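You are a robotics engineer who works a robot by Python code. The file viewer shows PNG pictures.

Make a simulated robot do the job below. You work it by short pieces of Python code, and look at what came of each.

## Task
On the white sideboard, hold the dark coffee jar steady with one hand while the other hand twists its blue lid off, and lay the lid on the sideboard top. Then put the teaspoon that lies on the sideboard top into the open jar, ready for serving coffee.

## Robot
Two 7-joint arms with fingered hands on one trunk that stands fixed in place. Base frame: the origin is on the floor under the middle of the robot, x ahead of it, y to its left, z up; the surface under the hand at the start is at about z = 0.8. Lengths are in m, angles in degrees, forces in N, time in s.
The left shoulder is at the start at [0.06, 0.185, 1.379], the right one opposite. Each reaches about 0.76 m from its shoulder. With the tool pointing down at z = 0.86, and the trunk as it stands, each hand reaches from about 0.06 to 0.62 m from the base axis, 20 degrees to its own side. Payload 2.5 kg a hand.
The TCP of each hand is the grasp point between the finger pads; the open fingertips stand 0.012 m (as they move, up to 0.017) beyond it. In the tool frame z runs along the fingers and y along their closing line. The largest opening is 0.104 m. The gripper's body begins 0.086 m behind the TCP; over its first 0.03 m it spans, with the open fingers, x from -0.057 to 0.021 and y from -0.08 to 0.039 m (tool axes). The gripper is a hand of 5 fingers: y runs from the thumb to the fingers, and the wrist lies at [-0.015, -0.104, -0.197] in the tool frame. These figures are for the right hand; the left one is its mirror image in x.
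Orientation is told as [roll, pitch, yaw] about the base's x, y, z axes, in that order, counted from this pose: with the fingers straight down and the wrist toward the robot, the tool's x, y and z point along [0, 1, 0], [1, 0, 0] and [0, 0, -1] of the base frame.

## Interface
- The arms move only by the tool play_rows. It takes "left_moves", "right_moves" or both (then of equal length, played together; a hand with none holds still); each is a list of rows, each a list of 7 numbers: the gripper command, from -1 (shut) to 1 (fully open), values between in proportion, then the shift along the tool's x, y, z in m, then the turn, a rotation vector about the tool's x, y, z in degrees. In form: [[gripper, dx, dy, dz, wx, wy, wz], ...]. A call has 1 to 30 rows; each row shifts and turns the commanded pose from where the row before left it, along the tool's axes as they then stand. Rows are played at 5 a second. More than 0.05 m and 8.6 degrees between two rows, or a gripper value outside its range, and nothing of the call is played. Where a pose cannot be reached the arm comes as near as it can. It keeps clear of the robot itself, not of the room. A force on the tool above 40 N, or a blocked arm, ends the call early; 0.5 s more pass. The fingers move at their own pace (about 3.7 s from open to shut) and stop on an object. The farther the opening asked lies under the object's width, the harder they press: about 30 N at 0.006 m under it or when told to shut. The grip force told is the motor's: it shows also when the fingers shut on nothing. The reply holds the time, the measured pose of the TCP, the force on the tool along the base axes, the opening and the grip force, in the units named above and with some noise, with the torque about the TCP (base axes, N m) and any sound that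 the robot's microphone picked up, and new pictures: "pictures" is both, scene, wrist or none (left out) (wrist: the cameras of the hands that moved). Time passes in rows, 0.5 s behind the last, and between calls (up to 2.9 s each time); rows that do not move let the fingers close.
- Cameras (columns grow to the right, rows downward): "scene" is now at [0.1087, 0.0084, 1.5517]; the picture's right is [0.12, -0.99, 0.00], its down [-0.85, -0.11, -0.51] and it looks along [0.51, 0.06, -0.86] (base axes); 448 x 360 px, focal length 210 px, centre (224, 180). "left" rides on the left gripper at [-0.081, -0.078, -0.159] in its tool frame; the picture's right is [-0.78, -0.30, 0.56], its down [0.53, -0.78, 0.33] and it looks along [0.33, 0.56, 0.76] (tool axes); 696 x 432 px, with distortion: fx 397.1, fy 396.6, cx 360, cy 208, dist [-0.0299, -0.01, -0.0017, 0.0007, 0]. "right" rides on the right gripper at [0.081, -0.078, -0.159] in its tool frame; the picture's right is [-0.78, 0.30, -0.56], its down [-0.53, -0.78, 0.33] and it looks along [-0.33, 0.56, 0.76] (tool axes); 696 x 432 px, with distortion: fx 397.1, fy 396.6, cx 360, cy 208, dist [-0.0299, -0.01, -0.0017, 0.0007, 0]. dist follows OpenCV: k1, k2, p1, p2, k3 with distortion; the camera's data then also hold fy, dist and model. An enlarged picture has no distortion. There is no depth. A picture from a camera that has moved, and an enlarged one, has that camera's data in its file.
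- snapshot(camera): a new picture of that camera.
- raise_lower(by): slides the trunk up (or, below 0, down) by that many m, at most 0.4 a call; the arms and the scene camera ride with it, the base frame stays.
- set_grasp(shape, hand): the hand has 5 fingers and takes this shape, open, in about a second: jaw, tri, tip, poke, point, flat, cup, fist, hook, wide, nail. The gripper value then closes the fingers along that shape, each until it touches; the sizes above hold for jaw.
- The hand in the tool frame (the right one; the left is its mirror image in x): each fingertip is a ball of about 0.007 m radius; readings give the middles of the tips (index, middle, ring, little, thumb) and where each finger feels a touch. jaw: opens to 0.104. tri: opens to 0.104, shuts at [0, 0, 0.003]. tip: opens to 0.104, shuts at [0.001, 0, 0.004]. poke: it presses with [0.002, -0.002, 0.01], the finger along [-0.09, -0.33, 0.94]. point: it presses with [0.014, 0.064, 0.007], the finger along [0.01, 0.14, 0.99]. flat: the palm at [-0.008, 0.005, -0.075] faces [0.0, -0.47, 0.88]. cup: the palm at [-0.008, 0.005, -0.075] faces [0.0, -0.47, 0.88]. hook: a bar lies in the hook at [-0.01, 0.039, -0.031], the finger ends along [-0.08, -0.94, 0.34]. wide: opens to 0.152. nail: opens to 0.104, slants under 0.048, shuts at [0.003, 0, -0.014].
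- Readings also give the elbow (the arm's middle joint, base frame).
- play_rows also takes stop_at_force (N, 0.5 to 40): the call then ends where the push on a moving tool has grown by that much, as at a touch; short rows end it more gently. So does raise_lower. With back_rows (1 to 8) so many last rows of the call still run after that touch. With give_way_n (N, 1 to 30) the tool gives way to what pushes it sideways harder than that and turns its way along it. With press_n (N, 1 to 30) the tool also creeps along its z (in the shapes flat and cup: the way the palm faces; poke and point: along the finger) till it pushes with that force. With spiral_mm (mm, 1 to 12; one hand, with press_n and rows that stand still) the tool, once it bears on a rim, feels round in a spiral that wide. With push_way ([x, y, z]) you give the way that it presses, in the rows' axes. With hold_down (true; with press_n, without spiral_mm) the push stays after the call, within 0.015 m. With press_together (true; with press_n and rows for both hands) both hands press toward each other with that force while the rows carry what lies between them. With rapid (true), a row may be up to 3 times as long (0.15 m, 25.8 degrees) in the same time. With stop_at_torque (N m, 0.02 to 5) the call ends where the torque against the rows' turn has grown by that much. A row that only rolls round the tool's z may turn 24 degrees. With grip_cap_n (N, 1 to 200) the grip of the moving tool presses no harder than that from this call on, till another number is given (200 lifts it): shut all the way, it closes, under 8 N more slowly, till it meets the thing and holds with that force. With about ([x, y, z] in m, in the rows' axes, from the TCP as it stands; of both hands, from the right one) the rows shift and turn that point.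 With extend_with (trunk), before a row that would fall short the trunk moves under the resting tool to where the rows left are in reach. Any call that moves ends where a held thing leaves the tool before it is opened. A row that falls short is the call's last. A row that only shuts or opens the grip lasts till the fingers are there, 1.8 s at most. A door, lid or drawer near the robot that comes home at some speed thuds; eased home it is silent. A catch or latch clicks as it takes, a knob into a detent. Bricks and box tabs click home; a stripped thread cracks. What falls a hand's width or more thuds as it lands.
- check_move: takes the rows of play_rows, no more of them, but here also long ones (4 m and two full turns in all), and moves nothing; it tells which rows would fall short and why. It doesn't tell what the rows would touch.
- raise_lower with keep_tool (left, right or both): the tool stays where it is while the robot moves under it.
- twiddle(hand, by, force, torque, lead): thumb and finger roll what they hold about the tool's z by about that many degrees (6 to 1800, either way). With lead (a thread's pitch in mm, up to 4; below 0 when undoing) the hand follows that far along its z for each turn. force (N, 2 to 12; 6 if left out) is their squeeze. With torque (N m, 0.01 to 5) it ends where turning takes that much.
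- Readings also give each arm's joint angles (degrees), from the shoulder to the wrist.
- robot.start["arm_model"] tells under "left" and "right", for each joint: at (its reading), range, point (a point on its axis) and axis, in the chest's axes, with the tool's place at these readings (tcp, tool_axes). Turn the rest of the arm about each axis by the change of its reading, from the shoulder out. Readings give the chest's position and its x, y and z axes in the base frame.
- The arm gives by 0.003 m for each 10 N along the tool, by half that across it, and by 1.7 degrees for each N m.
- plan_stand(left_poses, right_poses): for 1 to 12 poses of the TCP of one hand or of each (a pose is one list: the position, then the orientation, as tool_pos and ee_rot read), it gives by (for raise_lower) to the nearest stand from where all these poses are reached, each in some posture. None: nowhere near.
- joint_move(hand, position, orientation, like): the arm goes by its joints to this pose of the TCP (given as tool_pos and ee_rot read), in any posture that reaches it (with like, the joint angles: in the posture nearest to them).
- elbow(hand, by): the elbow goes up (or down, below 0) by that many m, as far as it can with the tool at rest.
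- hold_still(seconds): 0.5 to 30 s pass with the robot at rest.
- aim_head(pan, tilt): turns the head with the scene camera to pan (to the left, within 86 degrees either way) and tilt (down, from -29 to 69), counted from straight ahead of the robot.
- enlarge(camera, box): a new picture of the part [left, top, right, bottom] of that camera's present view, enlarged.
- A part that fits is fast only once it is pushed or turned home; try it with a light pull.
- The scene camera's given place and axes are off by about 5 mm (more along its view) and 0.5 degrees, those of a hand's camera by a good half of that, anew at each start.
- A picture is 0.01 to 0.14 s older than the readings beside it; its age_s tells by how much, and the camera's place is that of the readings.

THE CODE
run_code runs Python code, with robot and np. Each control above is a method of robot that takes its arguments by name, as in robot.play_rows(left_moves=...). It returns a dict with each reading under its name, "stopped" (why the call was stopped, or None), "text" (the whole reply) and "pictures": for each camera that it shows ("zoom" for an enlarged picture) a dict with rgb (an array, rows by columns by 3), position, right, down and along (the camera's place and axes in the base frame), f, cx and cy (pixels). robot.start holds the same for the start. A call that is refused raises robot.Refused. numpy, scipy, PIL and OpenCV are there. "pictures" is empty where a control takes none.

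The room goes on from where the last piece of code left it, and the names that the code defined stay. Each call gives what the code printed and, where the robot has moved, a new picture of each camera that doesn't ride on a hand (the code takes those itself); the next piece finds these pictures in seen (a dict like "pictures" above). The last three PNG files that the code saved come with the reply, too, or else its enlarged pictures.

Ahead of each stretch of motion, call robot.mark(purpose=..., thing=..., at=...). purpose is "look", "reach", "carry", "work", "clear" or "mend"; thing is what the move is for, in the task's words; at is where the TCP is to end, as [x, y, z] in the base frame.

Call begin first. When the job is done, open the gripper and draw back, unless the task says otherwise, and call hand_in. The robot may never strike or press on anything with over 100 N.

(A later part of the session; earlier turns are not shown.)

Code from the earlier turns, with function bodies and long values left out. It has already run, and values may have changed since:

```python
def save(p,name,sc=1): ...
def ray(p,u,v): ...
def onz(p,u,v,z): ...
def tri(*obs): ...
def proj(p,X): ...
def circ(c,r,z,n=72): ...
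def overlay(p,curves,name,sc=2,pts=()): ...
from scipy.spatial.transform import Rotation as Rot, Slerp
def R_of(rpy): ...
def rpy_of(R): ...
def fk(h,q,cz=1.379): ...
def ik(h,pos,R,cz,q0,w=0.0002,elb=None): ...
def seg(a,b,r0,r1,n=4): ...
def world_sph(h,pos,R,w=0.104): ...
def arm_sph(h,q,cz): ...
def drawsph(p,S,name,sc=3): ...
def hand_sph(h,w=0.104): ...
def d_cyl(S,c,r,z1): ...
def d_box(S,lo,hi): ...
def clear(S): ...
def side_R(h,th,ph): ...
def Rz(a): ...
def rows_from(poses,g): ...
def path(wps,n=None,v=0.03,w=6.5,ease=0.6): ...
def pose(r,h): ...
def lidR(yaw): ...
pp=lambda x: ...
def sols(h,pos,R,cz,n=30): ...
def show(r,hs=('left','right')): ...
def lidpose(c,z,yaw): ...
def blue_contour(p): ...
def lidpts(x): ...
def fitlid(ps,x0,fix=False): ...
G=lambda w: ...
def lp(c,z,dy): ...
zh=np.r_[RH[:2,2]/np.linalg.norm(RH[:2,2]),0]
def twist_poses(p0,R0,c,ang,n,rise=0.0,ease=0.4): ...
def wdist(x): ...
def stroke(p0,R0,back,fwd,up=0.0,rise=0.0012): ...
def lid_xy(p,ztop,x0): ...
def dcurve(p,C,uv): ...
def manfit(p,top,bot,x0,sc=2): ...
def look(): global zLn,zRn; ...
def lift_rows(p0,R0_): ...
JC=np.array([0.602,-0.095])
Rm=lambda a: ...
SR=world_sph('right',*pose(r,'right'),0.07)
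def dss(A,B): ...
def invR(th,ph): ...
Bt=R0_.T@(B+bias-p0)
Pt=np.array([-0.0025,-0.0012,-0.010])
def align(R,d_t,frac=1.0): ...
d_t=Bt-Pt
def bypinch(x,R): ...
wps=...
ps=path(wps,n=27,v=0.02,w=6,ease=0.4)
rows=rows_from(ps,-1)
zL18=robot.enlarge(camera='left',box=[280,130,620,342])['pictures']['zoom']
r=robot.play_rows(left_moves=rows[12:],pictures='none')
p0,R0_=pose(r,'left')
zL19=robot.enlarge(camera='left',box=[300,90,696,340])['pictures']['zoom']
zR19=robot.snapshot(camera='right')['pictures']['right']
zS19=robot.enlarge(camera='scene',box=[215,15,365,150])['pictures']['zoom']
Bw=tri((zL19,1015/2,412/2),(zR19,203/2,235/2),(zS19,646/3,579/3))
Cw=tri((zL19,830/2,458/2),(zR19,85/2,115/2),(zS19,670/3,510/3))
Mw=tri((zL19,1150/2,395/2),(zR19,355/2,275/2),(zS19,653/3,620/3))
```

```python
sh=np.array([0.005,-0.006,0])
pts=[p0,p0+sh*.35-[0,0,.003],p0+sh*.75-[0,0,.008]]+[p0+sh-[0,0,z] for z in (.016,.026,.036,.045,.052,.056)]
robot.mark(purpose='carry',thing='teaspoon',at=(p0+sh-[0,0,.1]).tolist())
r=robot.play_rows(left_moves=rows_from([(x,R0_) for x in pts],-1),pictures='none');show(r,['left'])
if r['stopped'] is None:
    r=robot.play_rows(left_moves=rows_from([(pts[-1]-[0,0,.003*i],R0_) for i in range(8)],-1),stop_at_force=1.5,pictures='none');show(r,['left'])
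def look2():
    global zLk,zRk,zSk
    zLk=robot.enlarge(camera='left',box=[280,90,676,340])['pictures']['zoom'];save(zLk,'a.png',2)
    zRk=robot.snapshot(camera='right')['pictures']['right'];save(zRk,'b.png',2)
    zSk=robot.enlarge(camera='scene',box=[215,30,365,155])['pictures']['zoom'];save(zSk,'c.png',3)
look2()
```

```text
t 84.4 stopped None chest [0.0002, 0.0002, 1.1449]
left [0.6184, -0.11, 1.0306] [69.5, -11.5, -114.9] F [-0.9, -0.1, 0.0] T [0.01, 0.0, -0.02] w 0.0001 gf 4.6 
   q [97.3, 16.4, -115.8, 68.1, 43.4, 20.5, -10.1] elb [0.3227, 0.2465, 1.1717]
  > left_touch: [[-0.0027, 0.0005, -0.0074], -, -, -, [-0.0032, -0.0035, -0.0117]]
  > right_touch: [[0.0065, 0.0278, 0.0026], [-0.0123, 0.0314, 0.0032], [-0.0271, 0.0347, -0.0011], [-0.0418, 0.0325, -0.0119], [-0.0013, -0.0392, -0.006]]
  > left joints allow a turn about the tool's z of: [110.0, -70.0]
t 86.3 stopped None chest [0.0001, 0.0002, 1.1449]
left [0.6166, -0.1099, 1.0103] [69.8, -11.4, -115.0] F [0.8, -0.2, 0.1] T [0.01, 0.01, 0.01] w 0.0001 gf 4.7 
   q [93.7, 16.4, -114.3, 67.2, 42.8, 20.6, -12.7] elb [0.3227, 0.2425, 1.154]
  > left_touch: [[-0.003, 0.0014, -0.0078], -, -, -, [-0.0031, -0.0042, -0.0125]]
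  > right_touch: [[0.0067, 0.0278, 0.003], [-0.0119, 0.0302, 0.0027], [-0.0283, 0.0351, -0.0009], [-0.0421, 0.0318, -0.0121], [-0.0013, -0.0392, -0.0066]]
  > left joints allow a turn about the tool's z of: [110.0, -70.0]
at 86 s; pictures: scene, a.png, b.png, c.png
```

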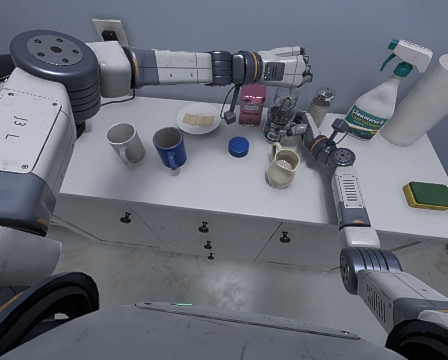

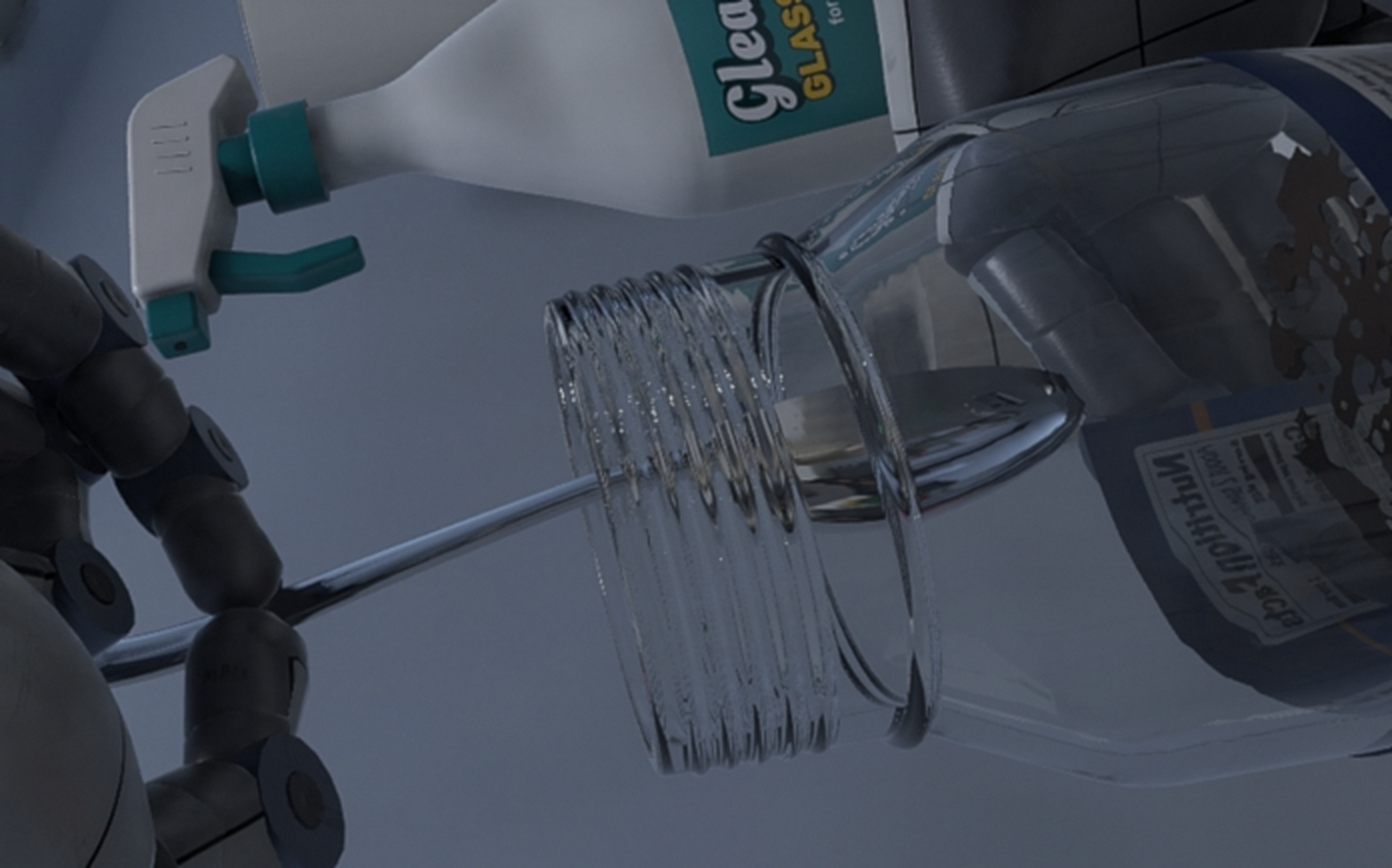

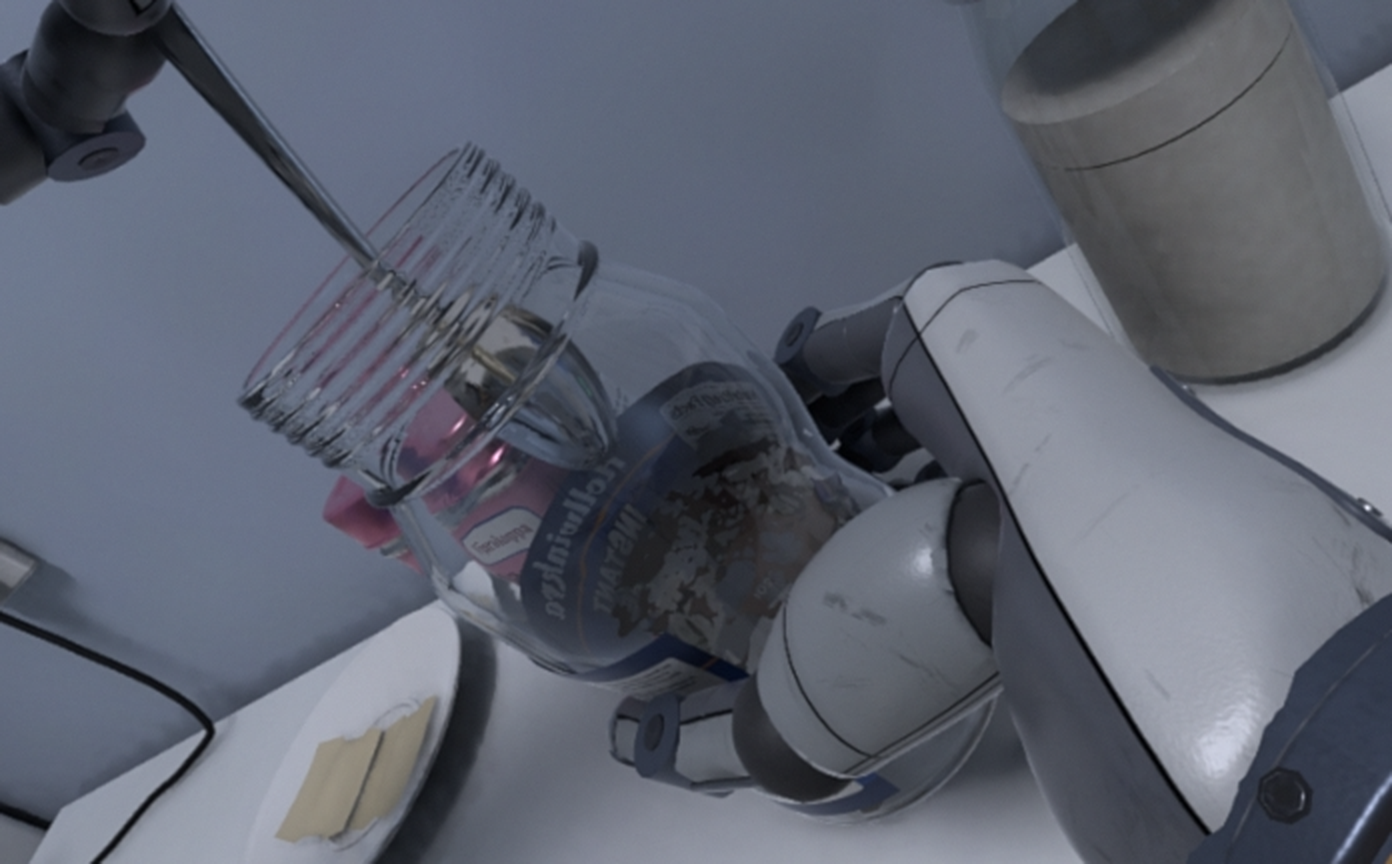

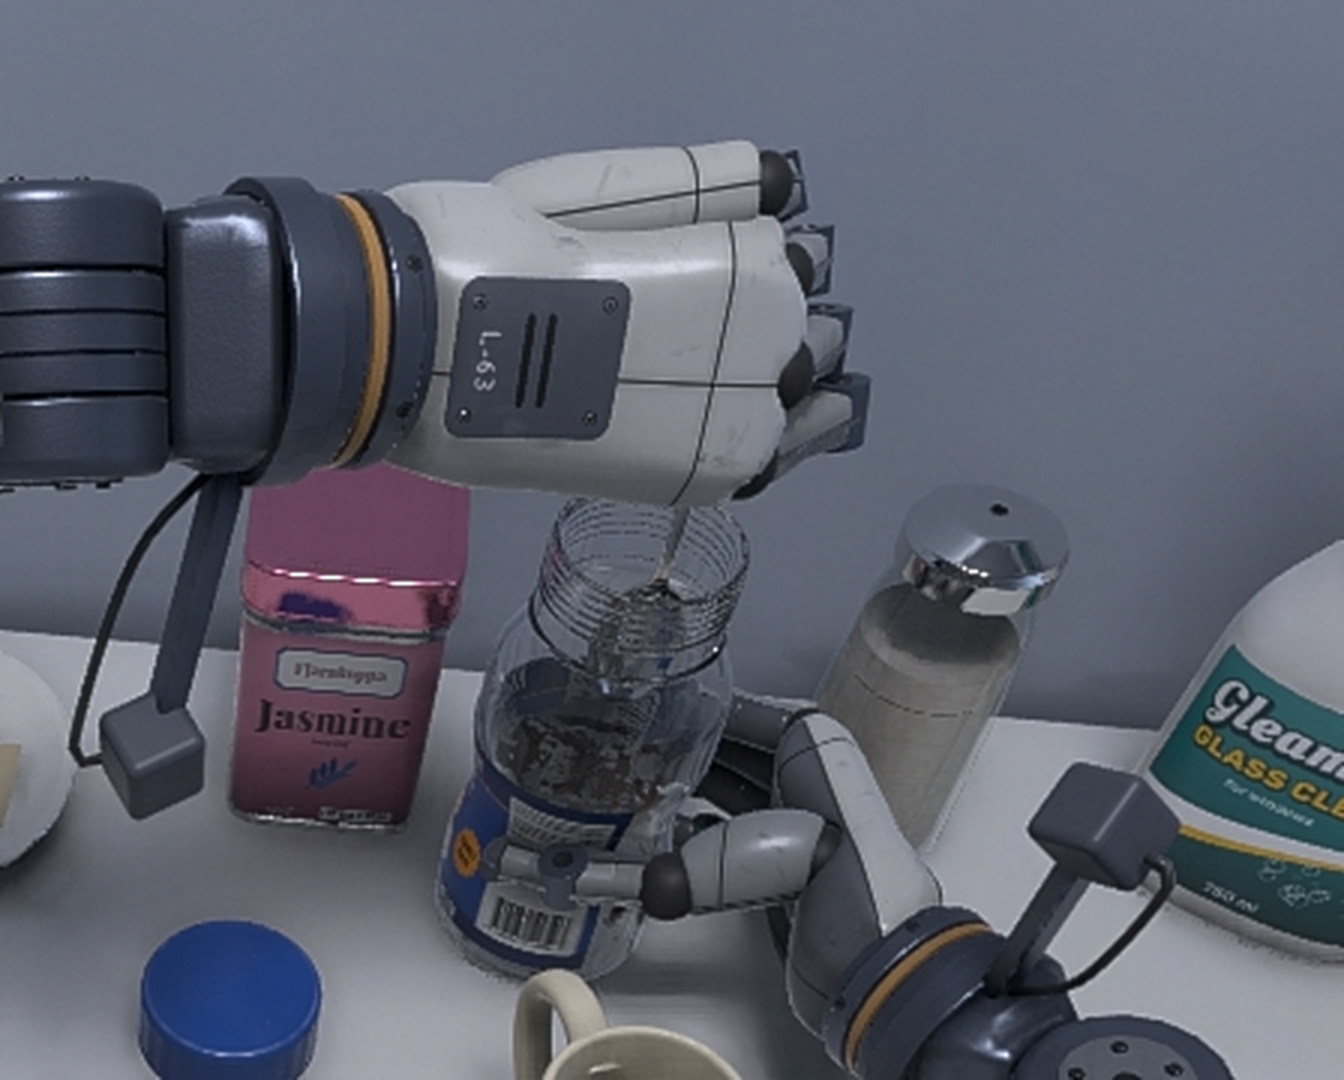

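```python
p0,R0_=pose(r,'left')
IP,e=tri((zLk,305/2,797/2),(zRk,97/2,158/2));print(IP,e,R0_.T@(IP-p0))
Tp,e=tri((zLk,1078/2,398/2),(zRk,604/2,458/2),(zSk,608/3,692/3));print('tip',Tp,e)
Mw,e=tri((zLk,608/2,535/2),(zRk,355/2,275/2),(zSk,651/3,548/3));print('mouth',Mw,e)
print(R0_[2],p0+R0_@Pt)
print(tri((zLk,608/2,535/2),(zRk,355/2,275/2)))
```

```text
[ 0.6073 -0.0745  1.004 ] [0.0032, 0.0032] [-0.0086 -0.0288 -0.0217]
tip [ 0.597  -0.1017  0.9068] [0.0027, 0.0026, 0.0038]
mouth [ 0.598  -0.0989  0.9625] [0.0029, 0.0028, 0.0009]
[ 0.92    0.1977 -0.3385] [ 0.6079 -0.1043  1.0111]
(array([ 0.5979, -0.0998,  0.9626]), [0.0028, 0.0028])
at 86 s; pictures: none, as the robot has not moved
```

```python
ax=np.r_[R0_[:2,2],0];ax/=np.linalg.norm(ax)
Rl_=min([Rot.from_rotvec(ax*np.radians(a)).as_matrix()@R0_ for a in (7,-7)],key=lambda R:abs(R[2,1]))
pin=p0+R0_@Pt
e_=bypinch(pin+[-0.005,0.001,-0.037],Rl_);print(e_[0],Rl_[2],e_[0]+Rl_@R0_.T@(Tp-p0))
ps=path([(p0,R0_),e_],n=9,ease=0.5)
print({k:v for k,v in clear(world_sph('left',*e_,0.01)).items() if v<.08},dss(world_sph('left',*e_,0.01),SR))
robot.mark(purpose='carry',thing='teaspoon',at=e_[0].tolist())
r=robot.play_rows(left_moves=rows_from(ps,-1),stop_at_force=1.5,pictures='none');show(r);look2()
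```

```text
[ 0.6117 -0.1088  0.9732] [ 0.9387  0.077  -0.336 ] [ 0.5982 -0.0895  0.8702]
{'tin': 0.072, 'jar': -0.001} 0.07277995181621486
t 88.6 stopped None chest [0.0002, 0.0002, 1.1449]
left [0.6118, -0.1082, 0.9724] [70.2, -4.8, -115.4] F [-0.7, -1.2, 0.2] T [-0.03, 0.0, -0.01] w 0.0001 gf 4.8 
   q [90.2, 16.2, -113.7, 68.1, 39.5, 16.9, -18.5] elb [0.3234, 0.2417, 1.1377]
right [0.6062, -0.0893, 0.8588] [78.0, -0.3, -18.0] F [0.4, -0.2, -0.4] T [-0.06, -0.16, -0.01] w 0.0556 gf 30.0 
   q [24.5, 12.1, -6.1, 64.4, 89.6, -34.7, 2.9] elb [0.1886, -0.2411, 0.9128]
  > left_touch: [[-0.0033, 0.0007, -0.0079], -, -, -, [-0.0031, -0.0047, -0.0124]]
  > right_touch: [[0.005, 0.0278, 0.0032], [-0.0119, 0.0309, 0.0032], [-0.0287, 0.0341, -0.0013], [-0.0424, 0.0318, -0.0111], [-0.0001, -0.0395, -0.0047]]
  > left joints allow a turn about the tool's z of: [110.0, -100.0]
at 89 s; pictures: scene, a.png, b.png, c.png
```

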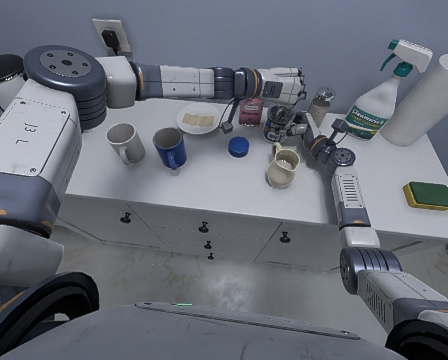

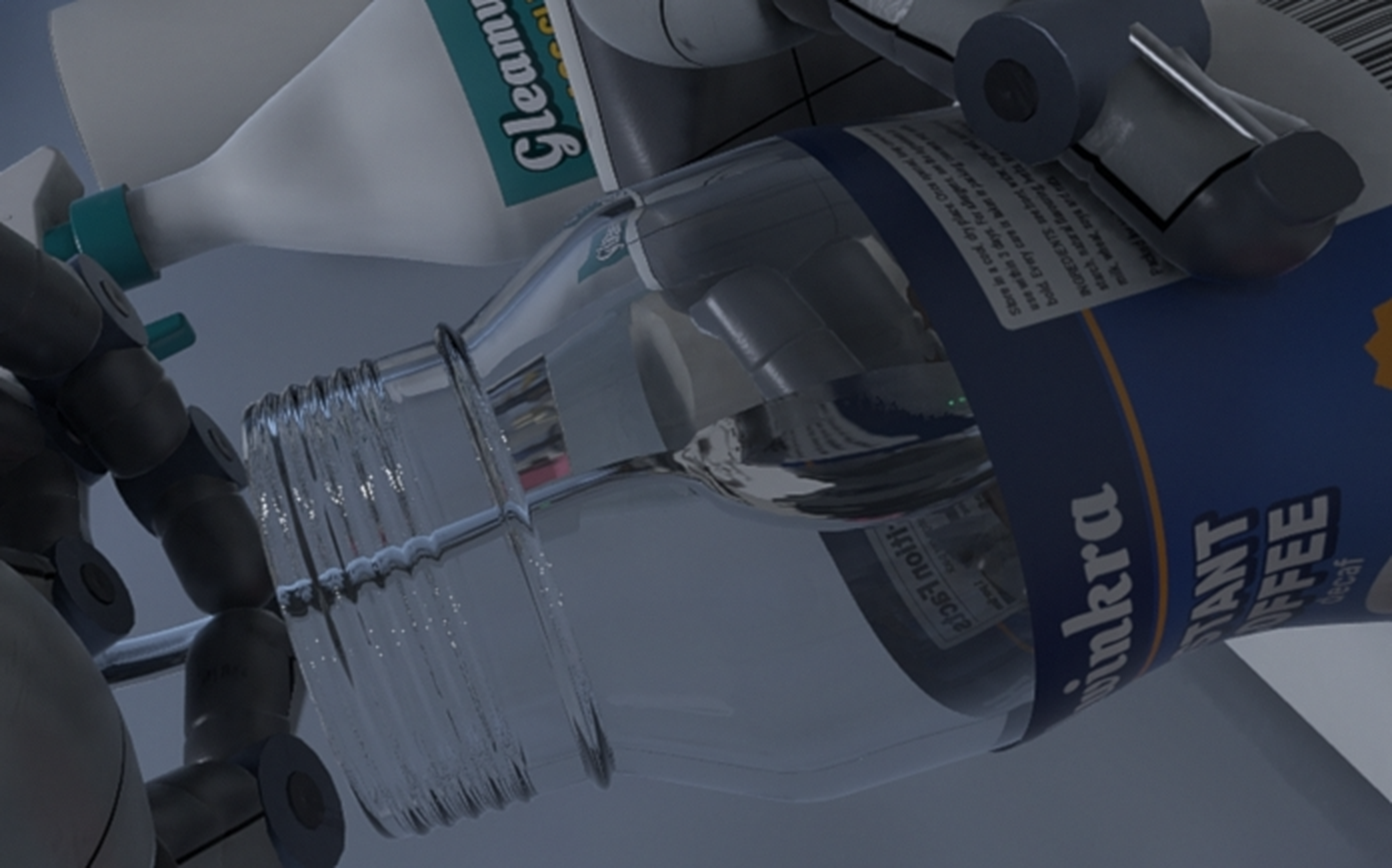

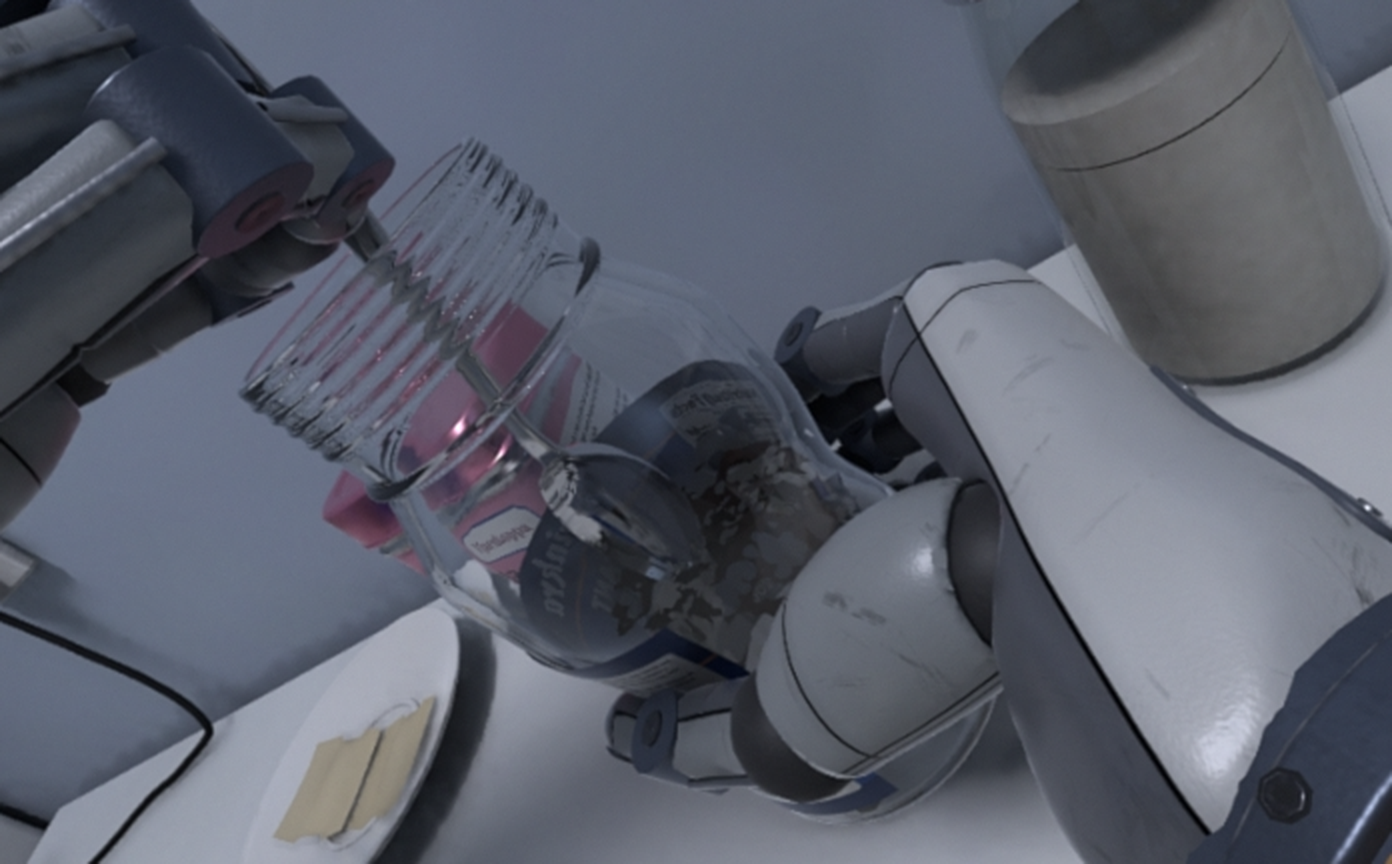

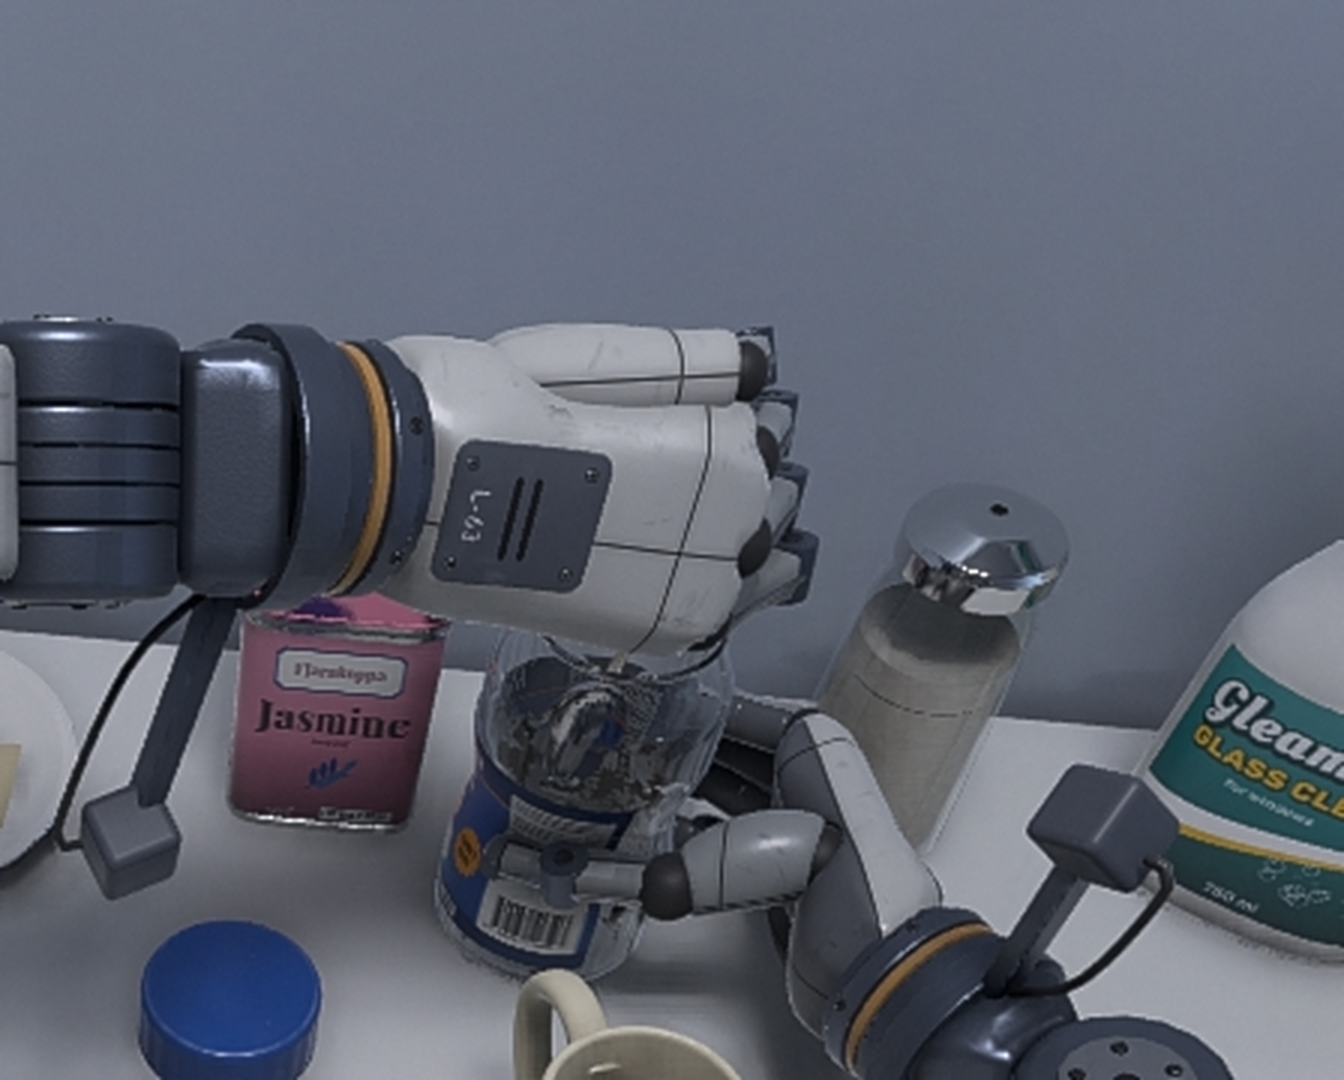

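```python
robot.mark(purpose='clear',thing='teaspoon',at=list(r['left_tool_pos']))
r=robot.play_rows(left_moves=[[G(0.018),0,0,0,0,0,0]],pictures='none');show(r);look2()
```

```text
t 90.7 stopped None chest [0.0001, 0.0002, 1.1449]
left [0.6118, -0.108, 0.9725] [70.1, -4.9, -115.2] F [-0.1, -0.5, -0.1] T [-0.01, -0.01, -0.01] w 0.0182 gf 0.0 
   q [90.2, 16.2, -113.8, 68.1, 39.6, 16.9, -18.5] elb [0.3234, 0.2417, 1.1377]
right [0.6061, -0.0893, 0.8587] [78.0, -0.3, -18.0] F [0.7, -0.2, -0.3] T [-0.06, -0.13, -0.01] w 0.0553 gf 30.2 
   q [24.5, 12.1, -6.1, 64.4, 89.6, -34.7, 2.9] elb [0.1886, -0.2411, 0.9128]
  > left_mean force: [0.05, -0.15, 0.03]
  > right_mean force: [0.25, -0.49, -0.1]
  > right_touch: [[0.0064, 0.0274, 0.0034], [-0.0118, 0.0315, 0.0039], [-0.0282, 0.0347, -0.0016], [-0.042, 0.0318, -0.0113], [-0.001, -0.0387, -0.0052]]
  > left joints allow a turn about the tool's z of: [110.0, -100.0]
at 92 s; pictures: scene, a.png, b.png, c.png
```

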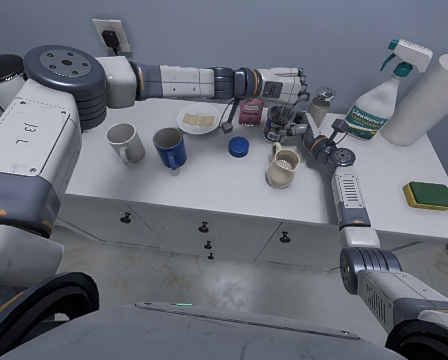

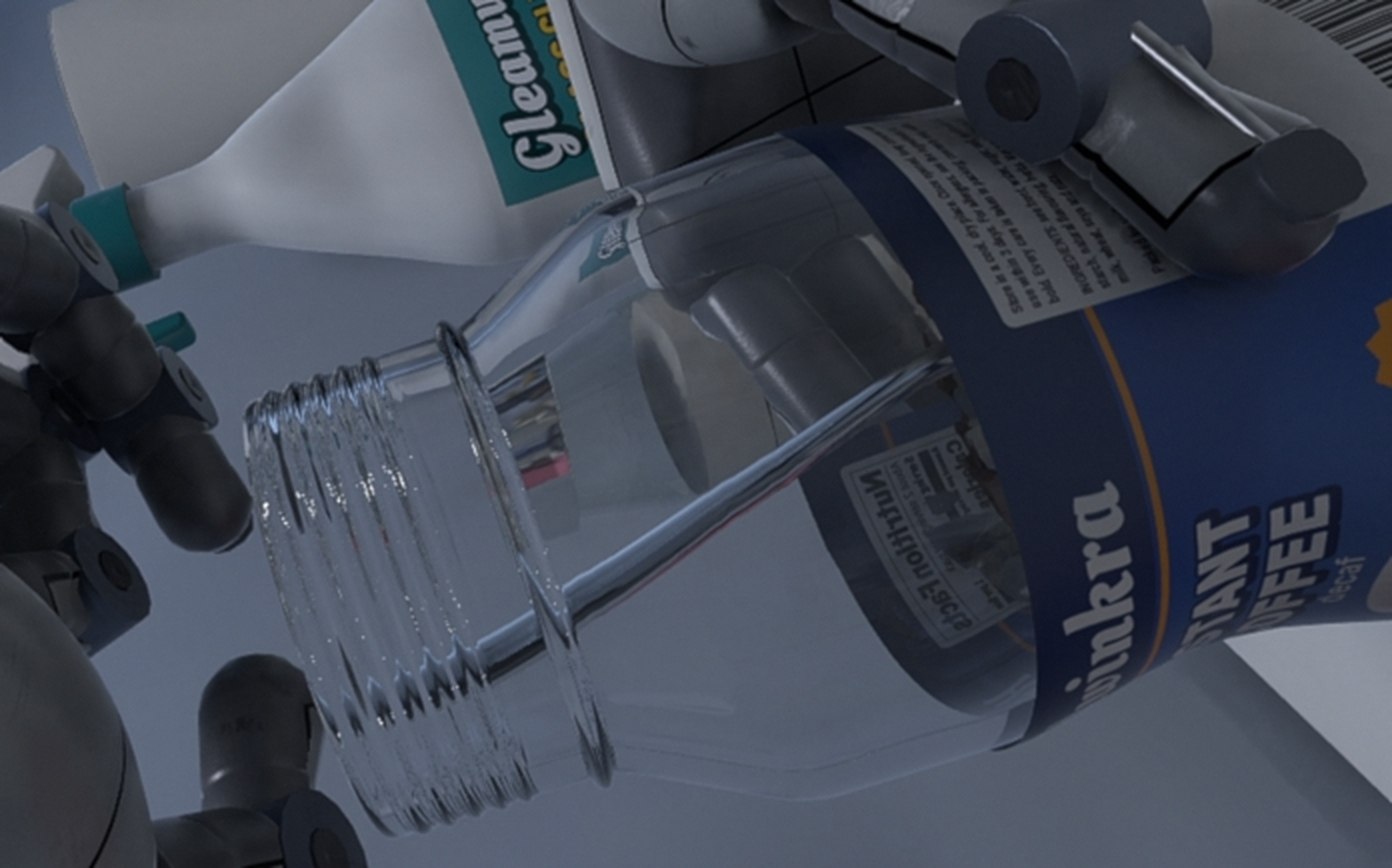

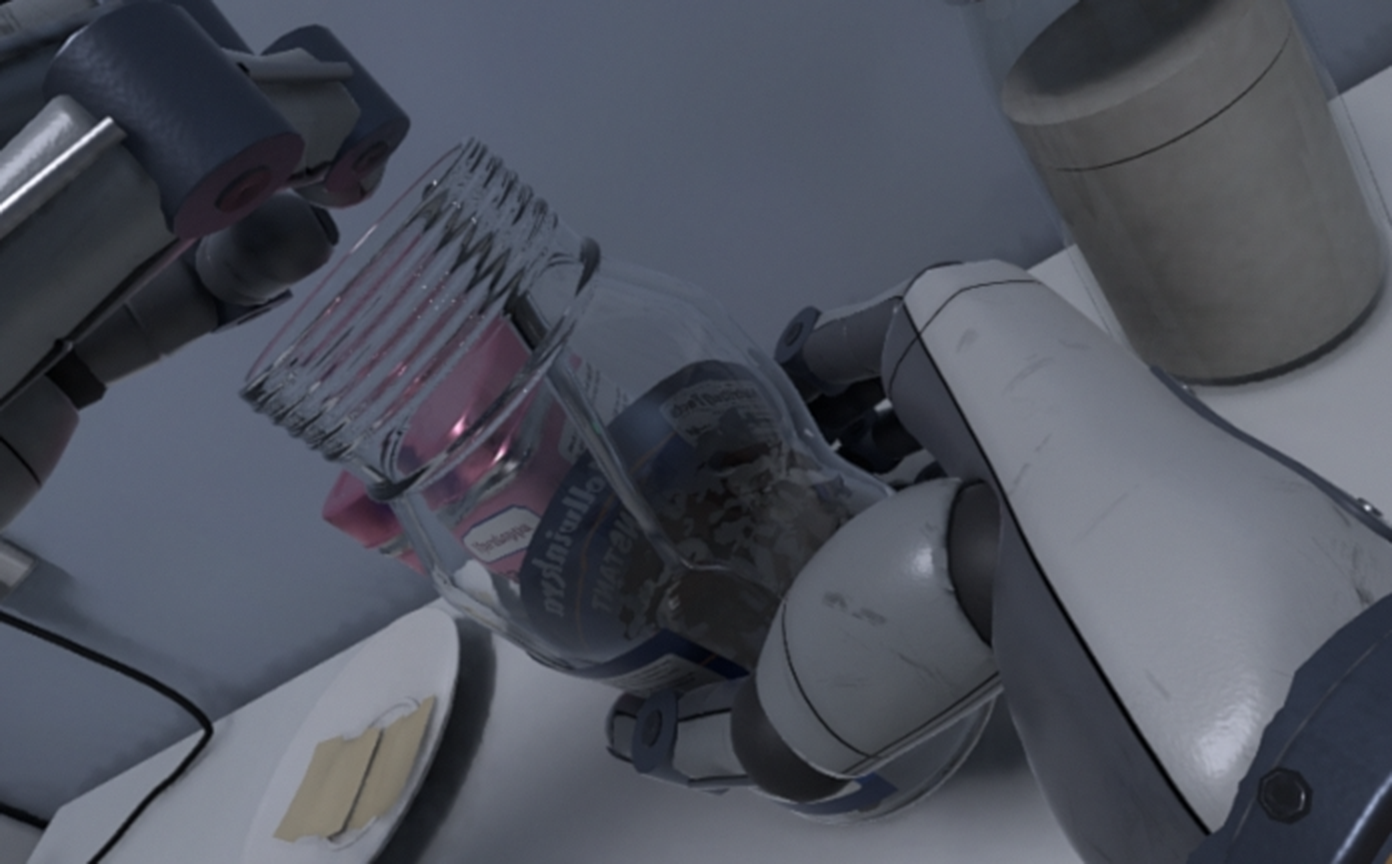

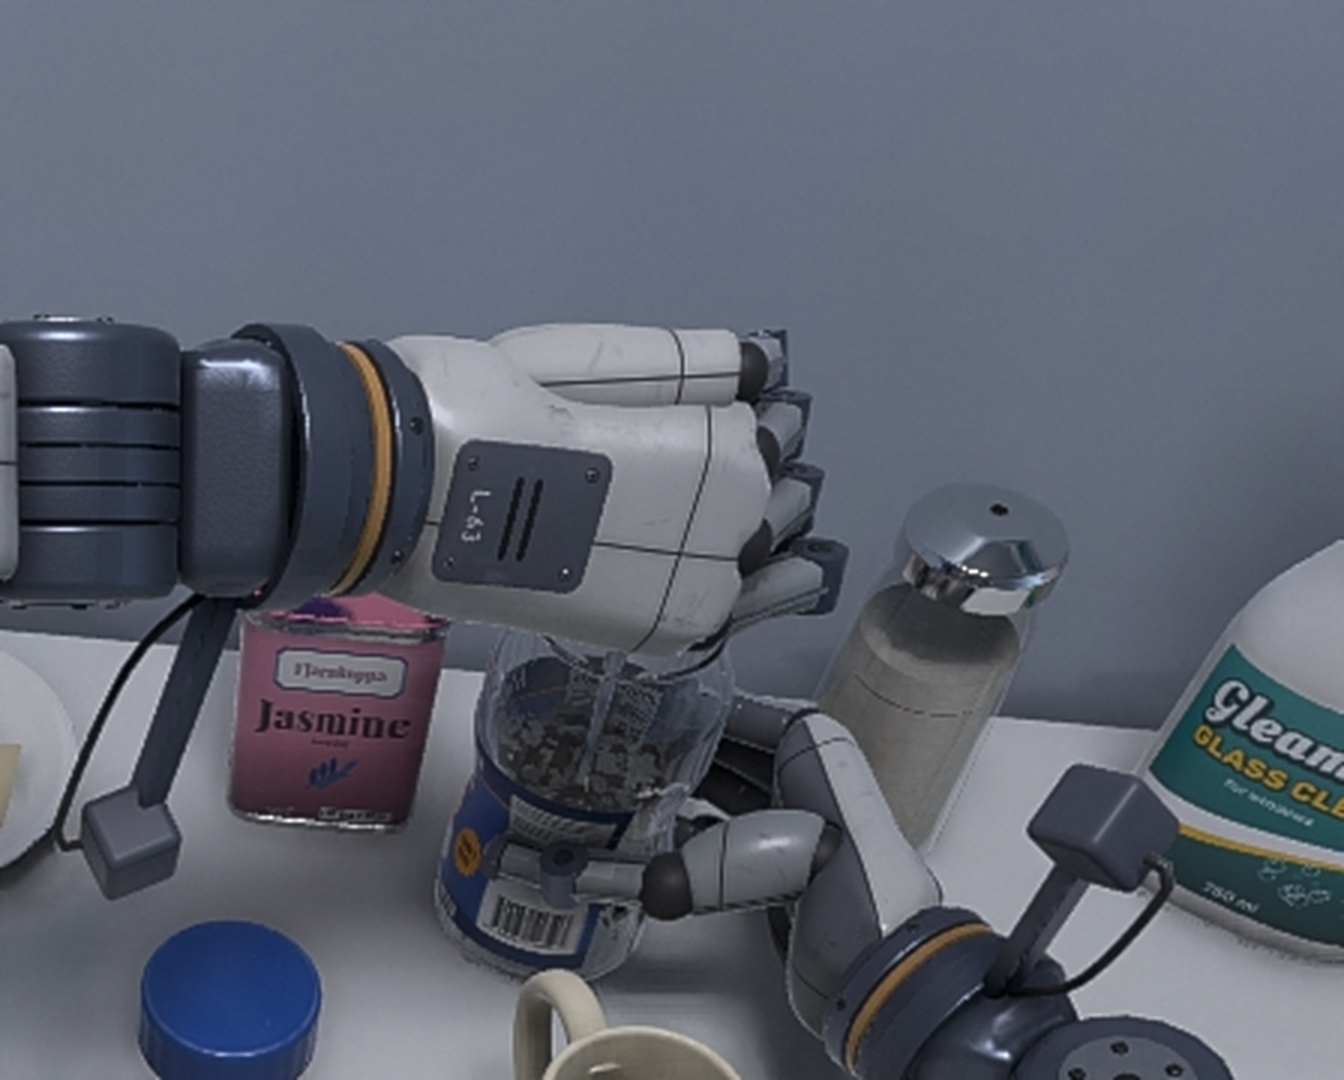

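```python
p0,R0_=pose(r,'left');q0_,RR=pose(r,'right')
lp_=path([(p0,R0_),(p0+[-0.008,0.008,0.04],R0_),(np.array([0.52,0.02,1.07]),R0_)],n=20,ease=0.4)
rp=path([(q0_,RR),(q0_-0.018*zh+[0,0,0.002]-0.003*RR[:,1],RR),(q0_-0.056*zh+[0,0,0.011]-0.012*RR[:,1],RR),(np.array([0.548,-0.187,0.905]),RR),(np.array([0.515,-0.22,0.96]),RR)],n=11)
ok=True
for p_,R_ in rp:
    S=world_sph('right',p_,R_);c=clear(S);print(p_,{k:v for k,v in c.items() if v<0.04});c.pop('jar');ok&=min(c.values())>0.012
print(min(min(clear(world_sph('left',p_,R_)).values()) for p_,R_ in lp_[4:]))
lr=rows_from(lp_,[G(0.018)]*3+[1]*17);rr=[[1,0,0,0,0,0,0]]*9+rows_from(rp,1)
t=robot.check_move(left_moves=lr,right_moves=rr)['text'].split('\n')[0];print(t)
if ok and t.startswith('every'):
    robot.mark(purpose='clear',thing='coffee jar',at=rp[-1][0].tolist())
    r=robot.play_rows(left_moves=lr,right_moves=rr,pictures='none');show(r)
    zF=robot.enlarge(camera='scene',box=[215,75,345,195])['pictures']['zoom'];save(zF,'a.png',3)
    zG=robot.snapshot(camera='right')['pictures']['right'];overlay(zG,[circ(JC,.029,.961)],'b.png',2)
    save(robot.snapshot(camera='scene')['pictures']['scene'],'c.png',3)
```

```text
[ 0.6061 -0.0893  0.8587] {'shaker': 0.027, 'jug': 0.031, 'top': 0.014, 'jar': 0.0}
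[ 0.6016 -0.0981  0.8596] {'shaker': 0.022, 'jug': 0.029, 'top': 0.015, 'jar': 0.007}
[ 0.5946 -0.1109  0.8616] {'shaker': 0.019, 'jug': 0.025, 'top': 0.017, 'jar': 0.01}
[ 0.5851 -0.1265  0.8654] {'shaker': 0.016, 'jug': 0.021, 'top': 0.021, 'jar': 0.013}
[ 0.5747 -0.1434  0.8716] {'shaker': 0.018, 'jug': 0.026, 'top': 0.027, 'jar': 0.021}
[ 0.5645 -0.1611  0.882 ] {'shaker': 0.022, 'jug': 0.036, 'top': 0.037, 'jar': 0.035}
[ 0.5545 -0.1779  0.8957] {'shaker': 0.028, 'jug': 0.037}
[ 0.5444 -0.1914  0.9101] {'shaker': 0.038}
[ 0.5349 -0.2023  0.9249] {}
[ 0.5264 -0.2108  0.9392] {}
[ 0.5196 -0.2166  0.9514] {}
[ 0.515 -0.22   0.96 ] {}
0.038
every row is in reach
t 99.6 stopped None chest [0.0001, 0.0002, 1.1449]
left [0.5197, 0.0206, 1.0706] [70.3, -4.8, -115.3] F [0.1, 0.7, 0.7] T [-0.02, 0.0, 0.02] w 0.1017 gf 0.1 
   q [118.6, 48.4, -127.5, 107.9, 39.1, 15.2, -13.1] elb [0.2349, 0.3746, 1.2254]
right [0.5159, -0.2202, 0.9591] [78.1, -0.1, -18.1] F [0.5, -0.4, -0.8] T [0.0, 0.0, 0.02] w 0.095 gf 0.1 
   q [6.2, 35.7, 8.8, 95.7, 94.0, -45.6, 26.3] elb [0.1035, -0.3461, 0.9303]
  > left joints allow a turn about the tool's z of: [150.0, -30.0]
  > right joints allow a turn about the tool's z of: [140.0, -80.0]
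at 101 s; pictures: scene, a.png, b.png, c.png
```

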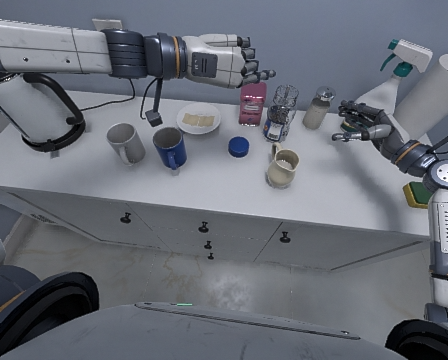

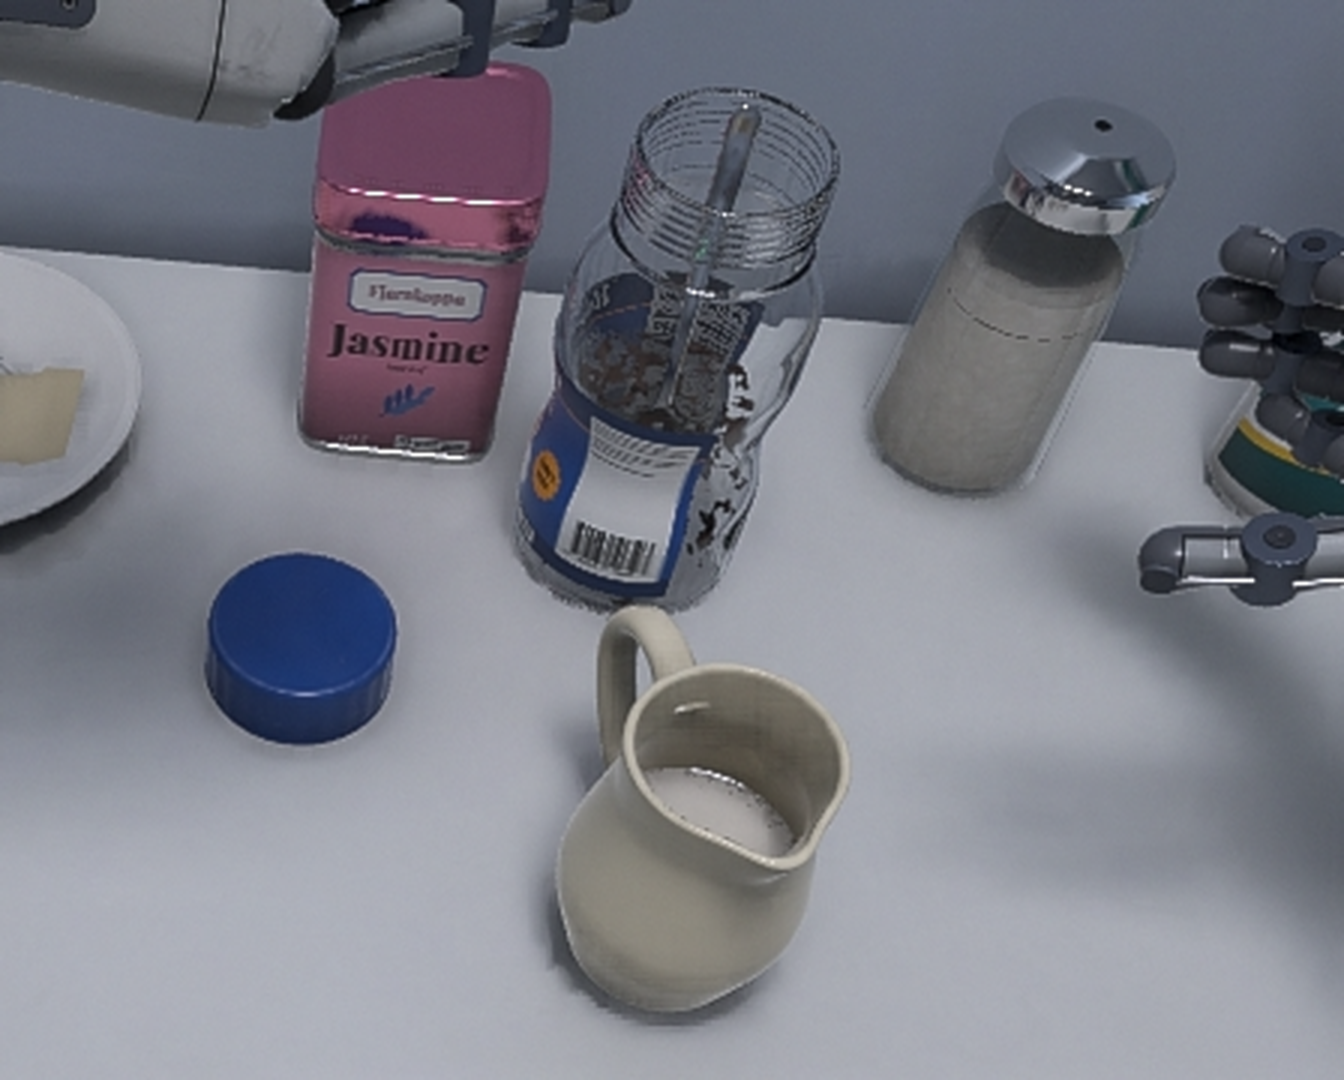

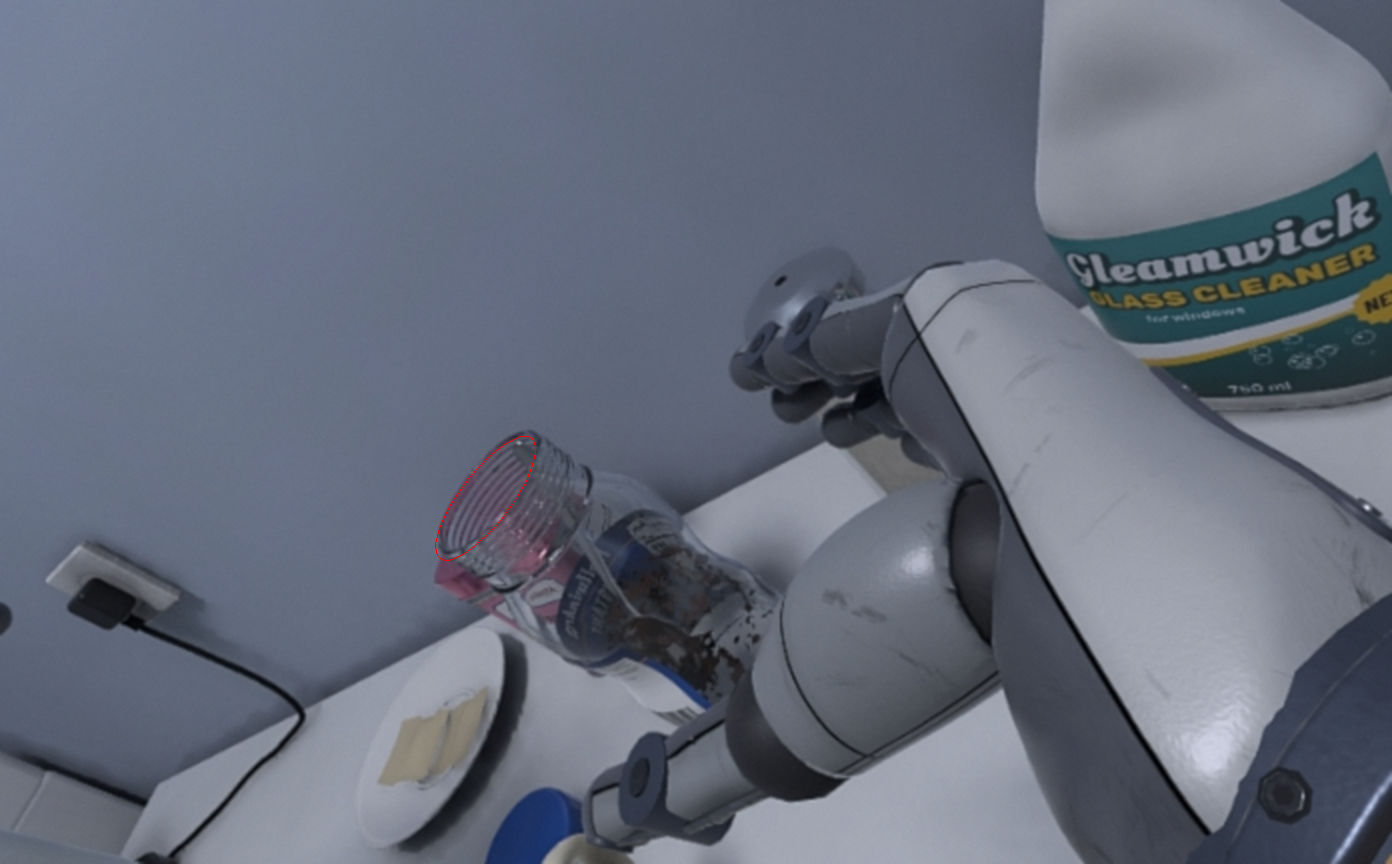

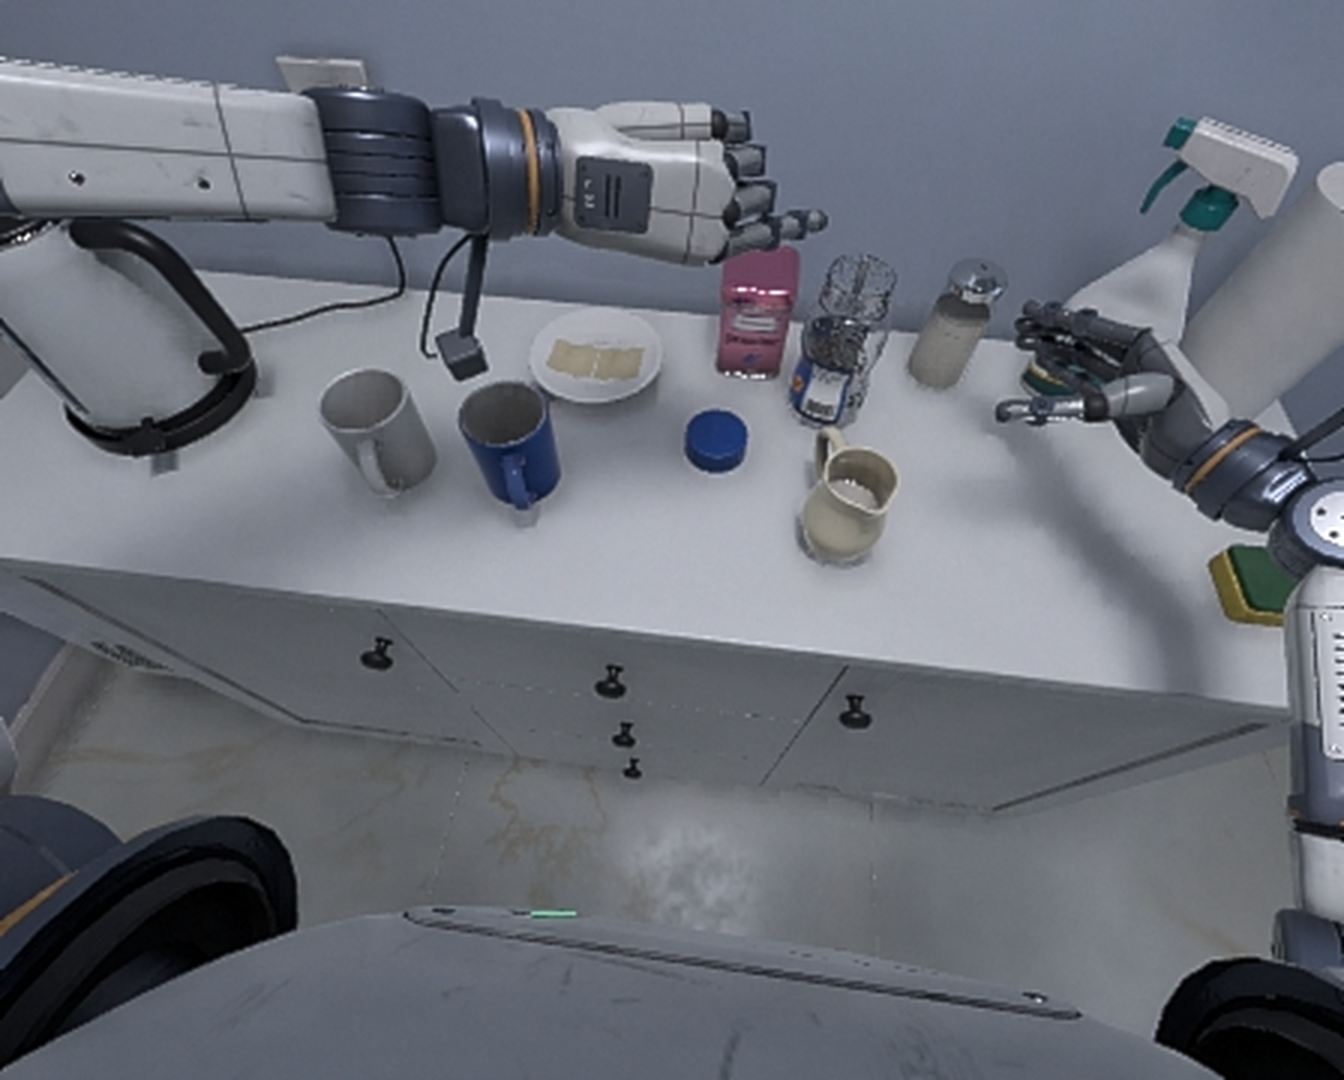

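Request:
hand_in()

```text
Handed in.
```

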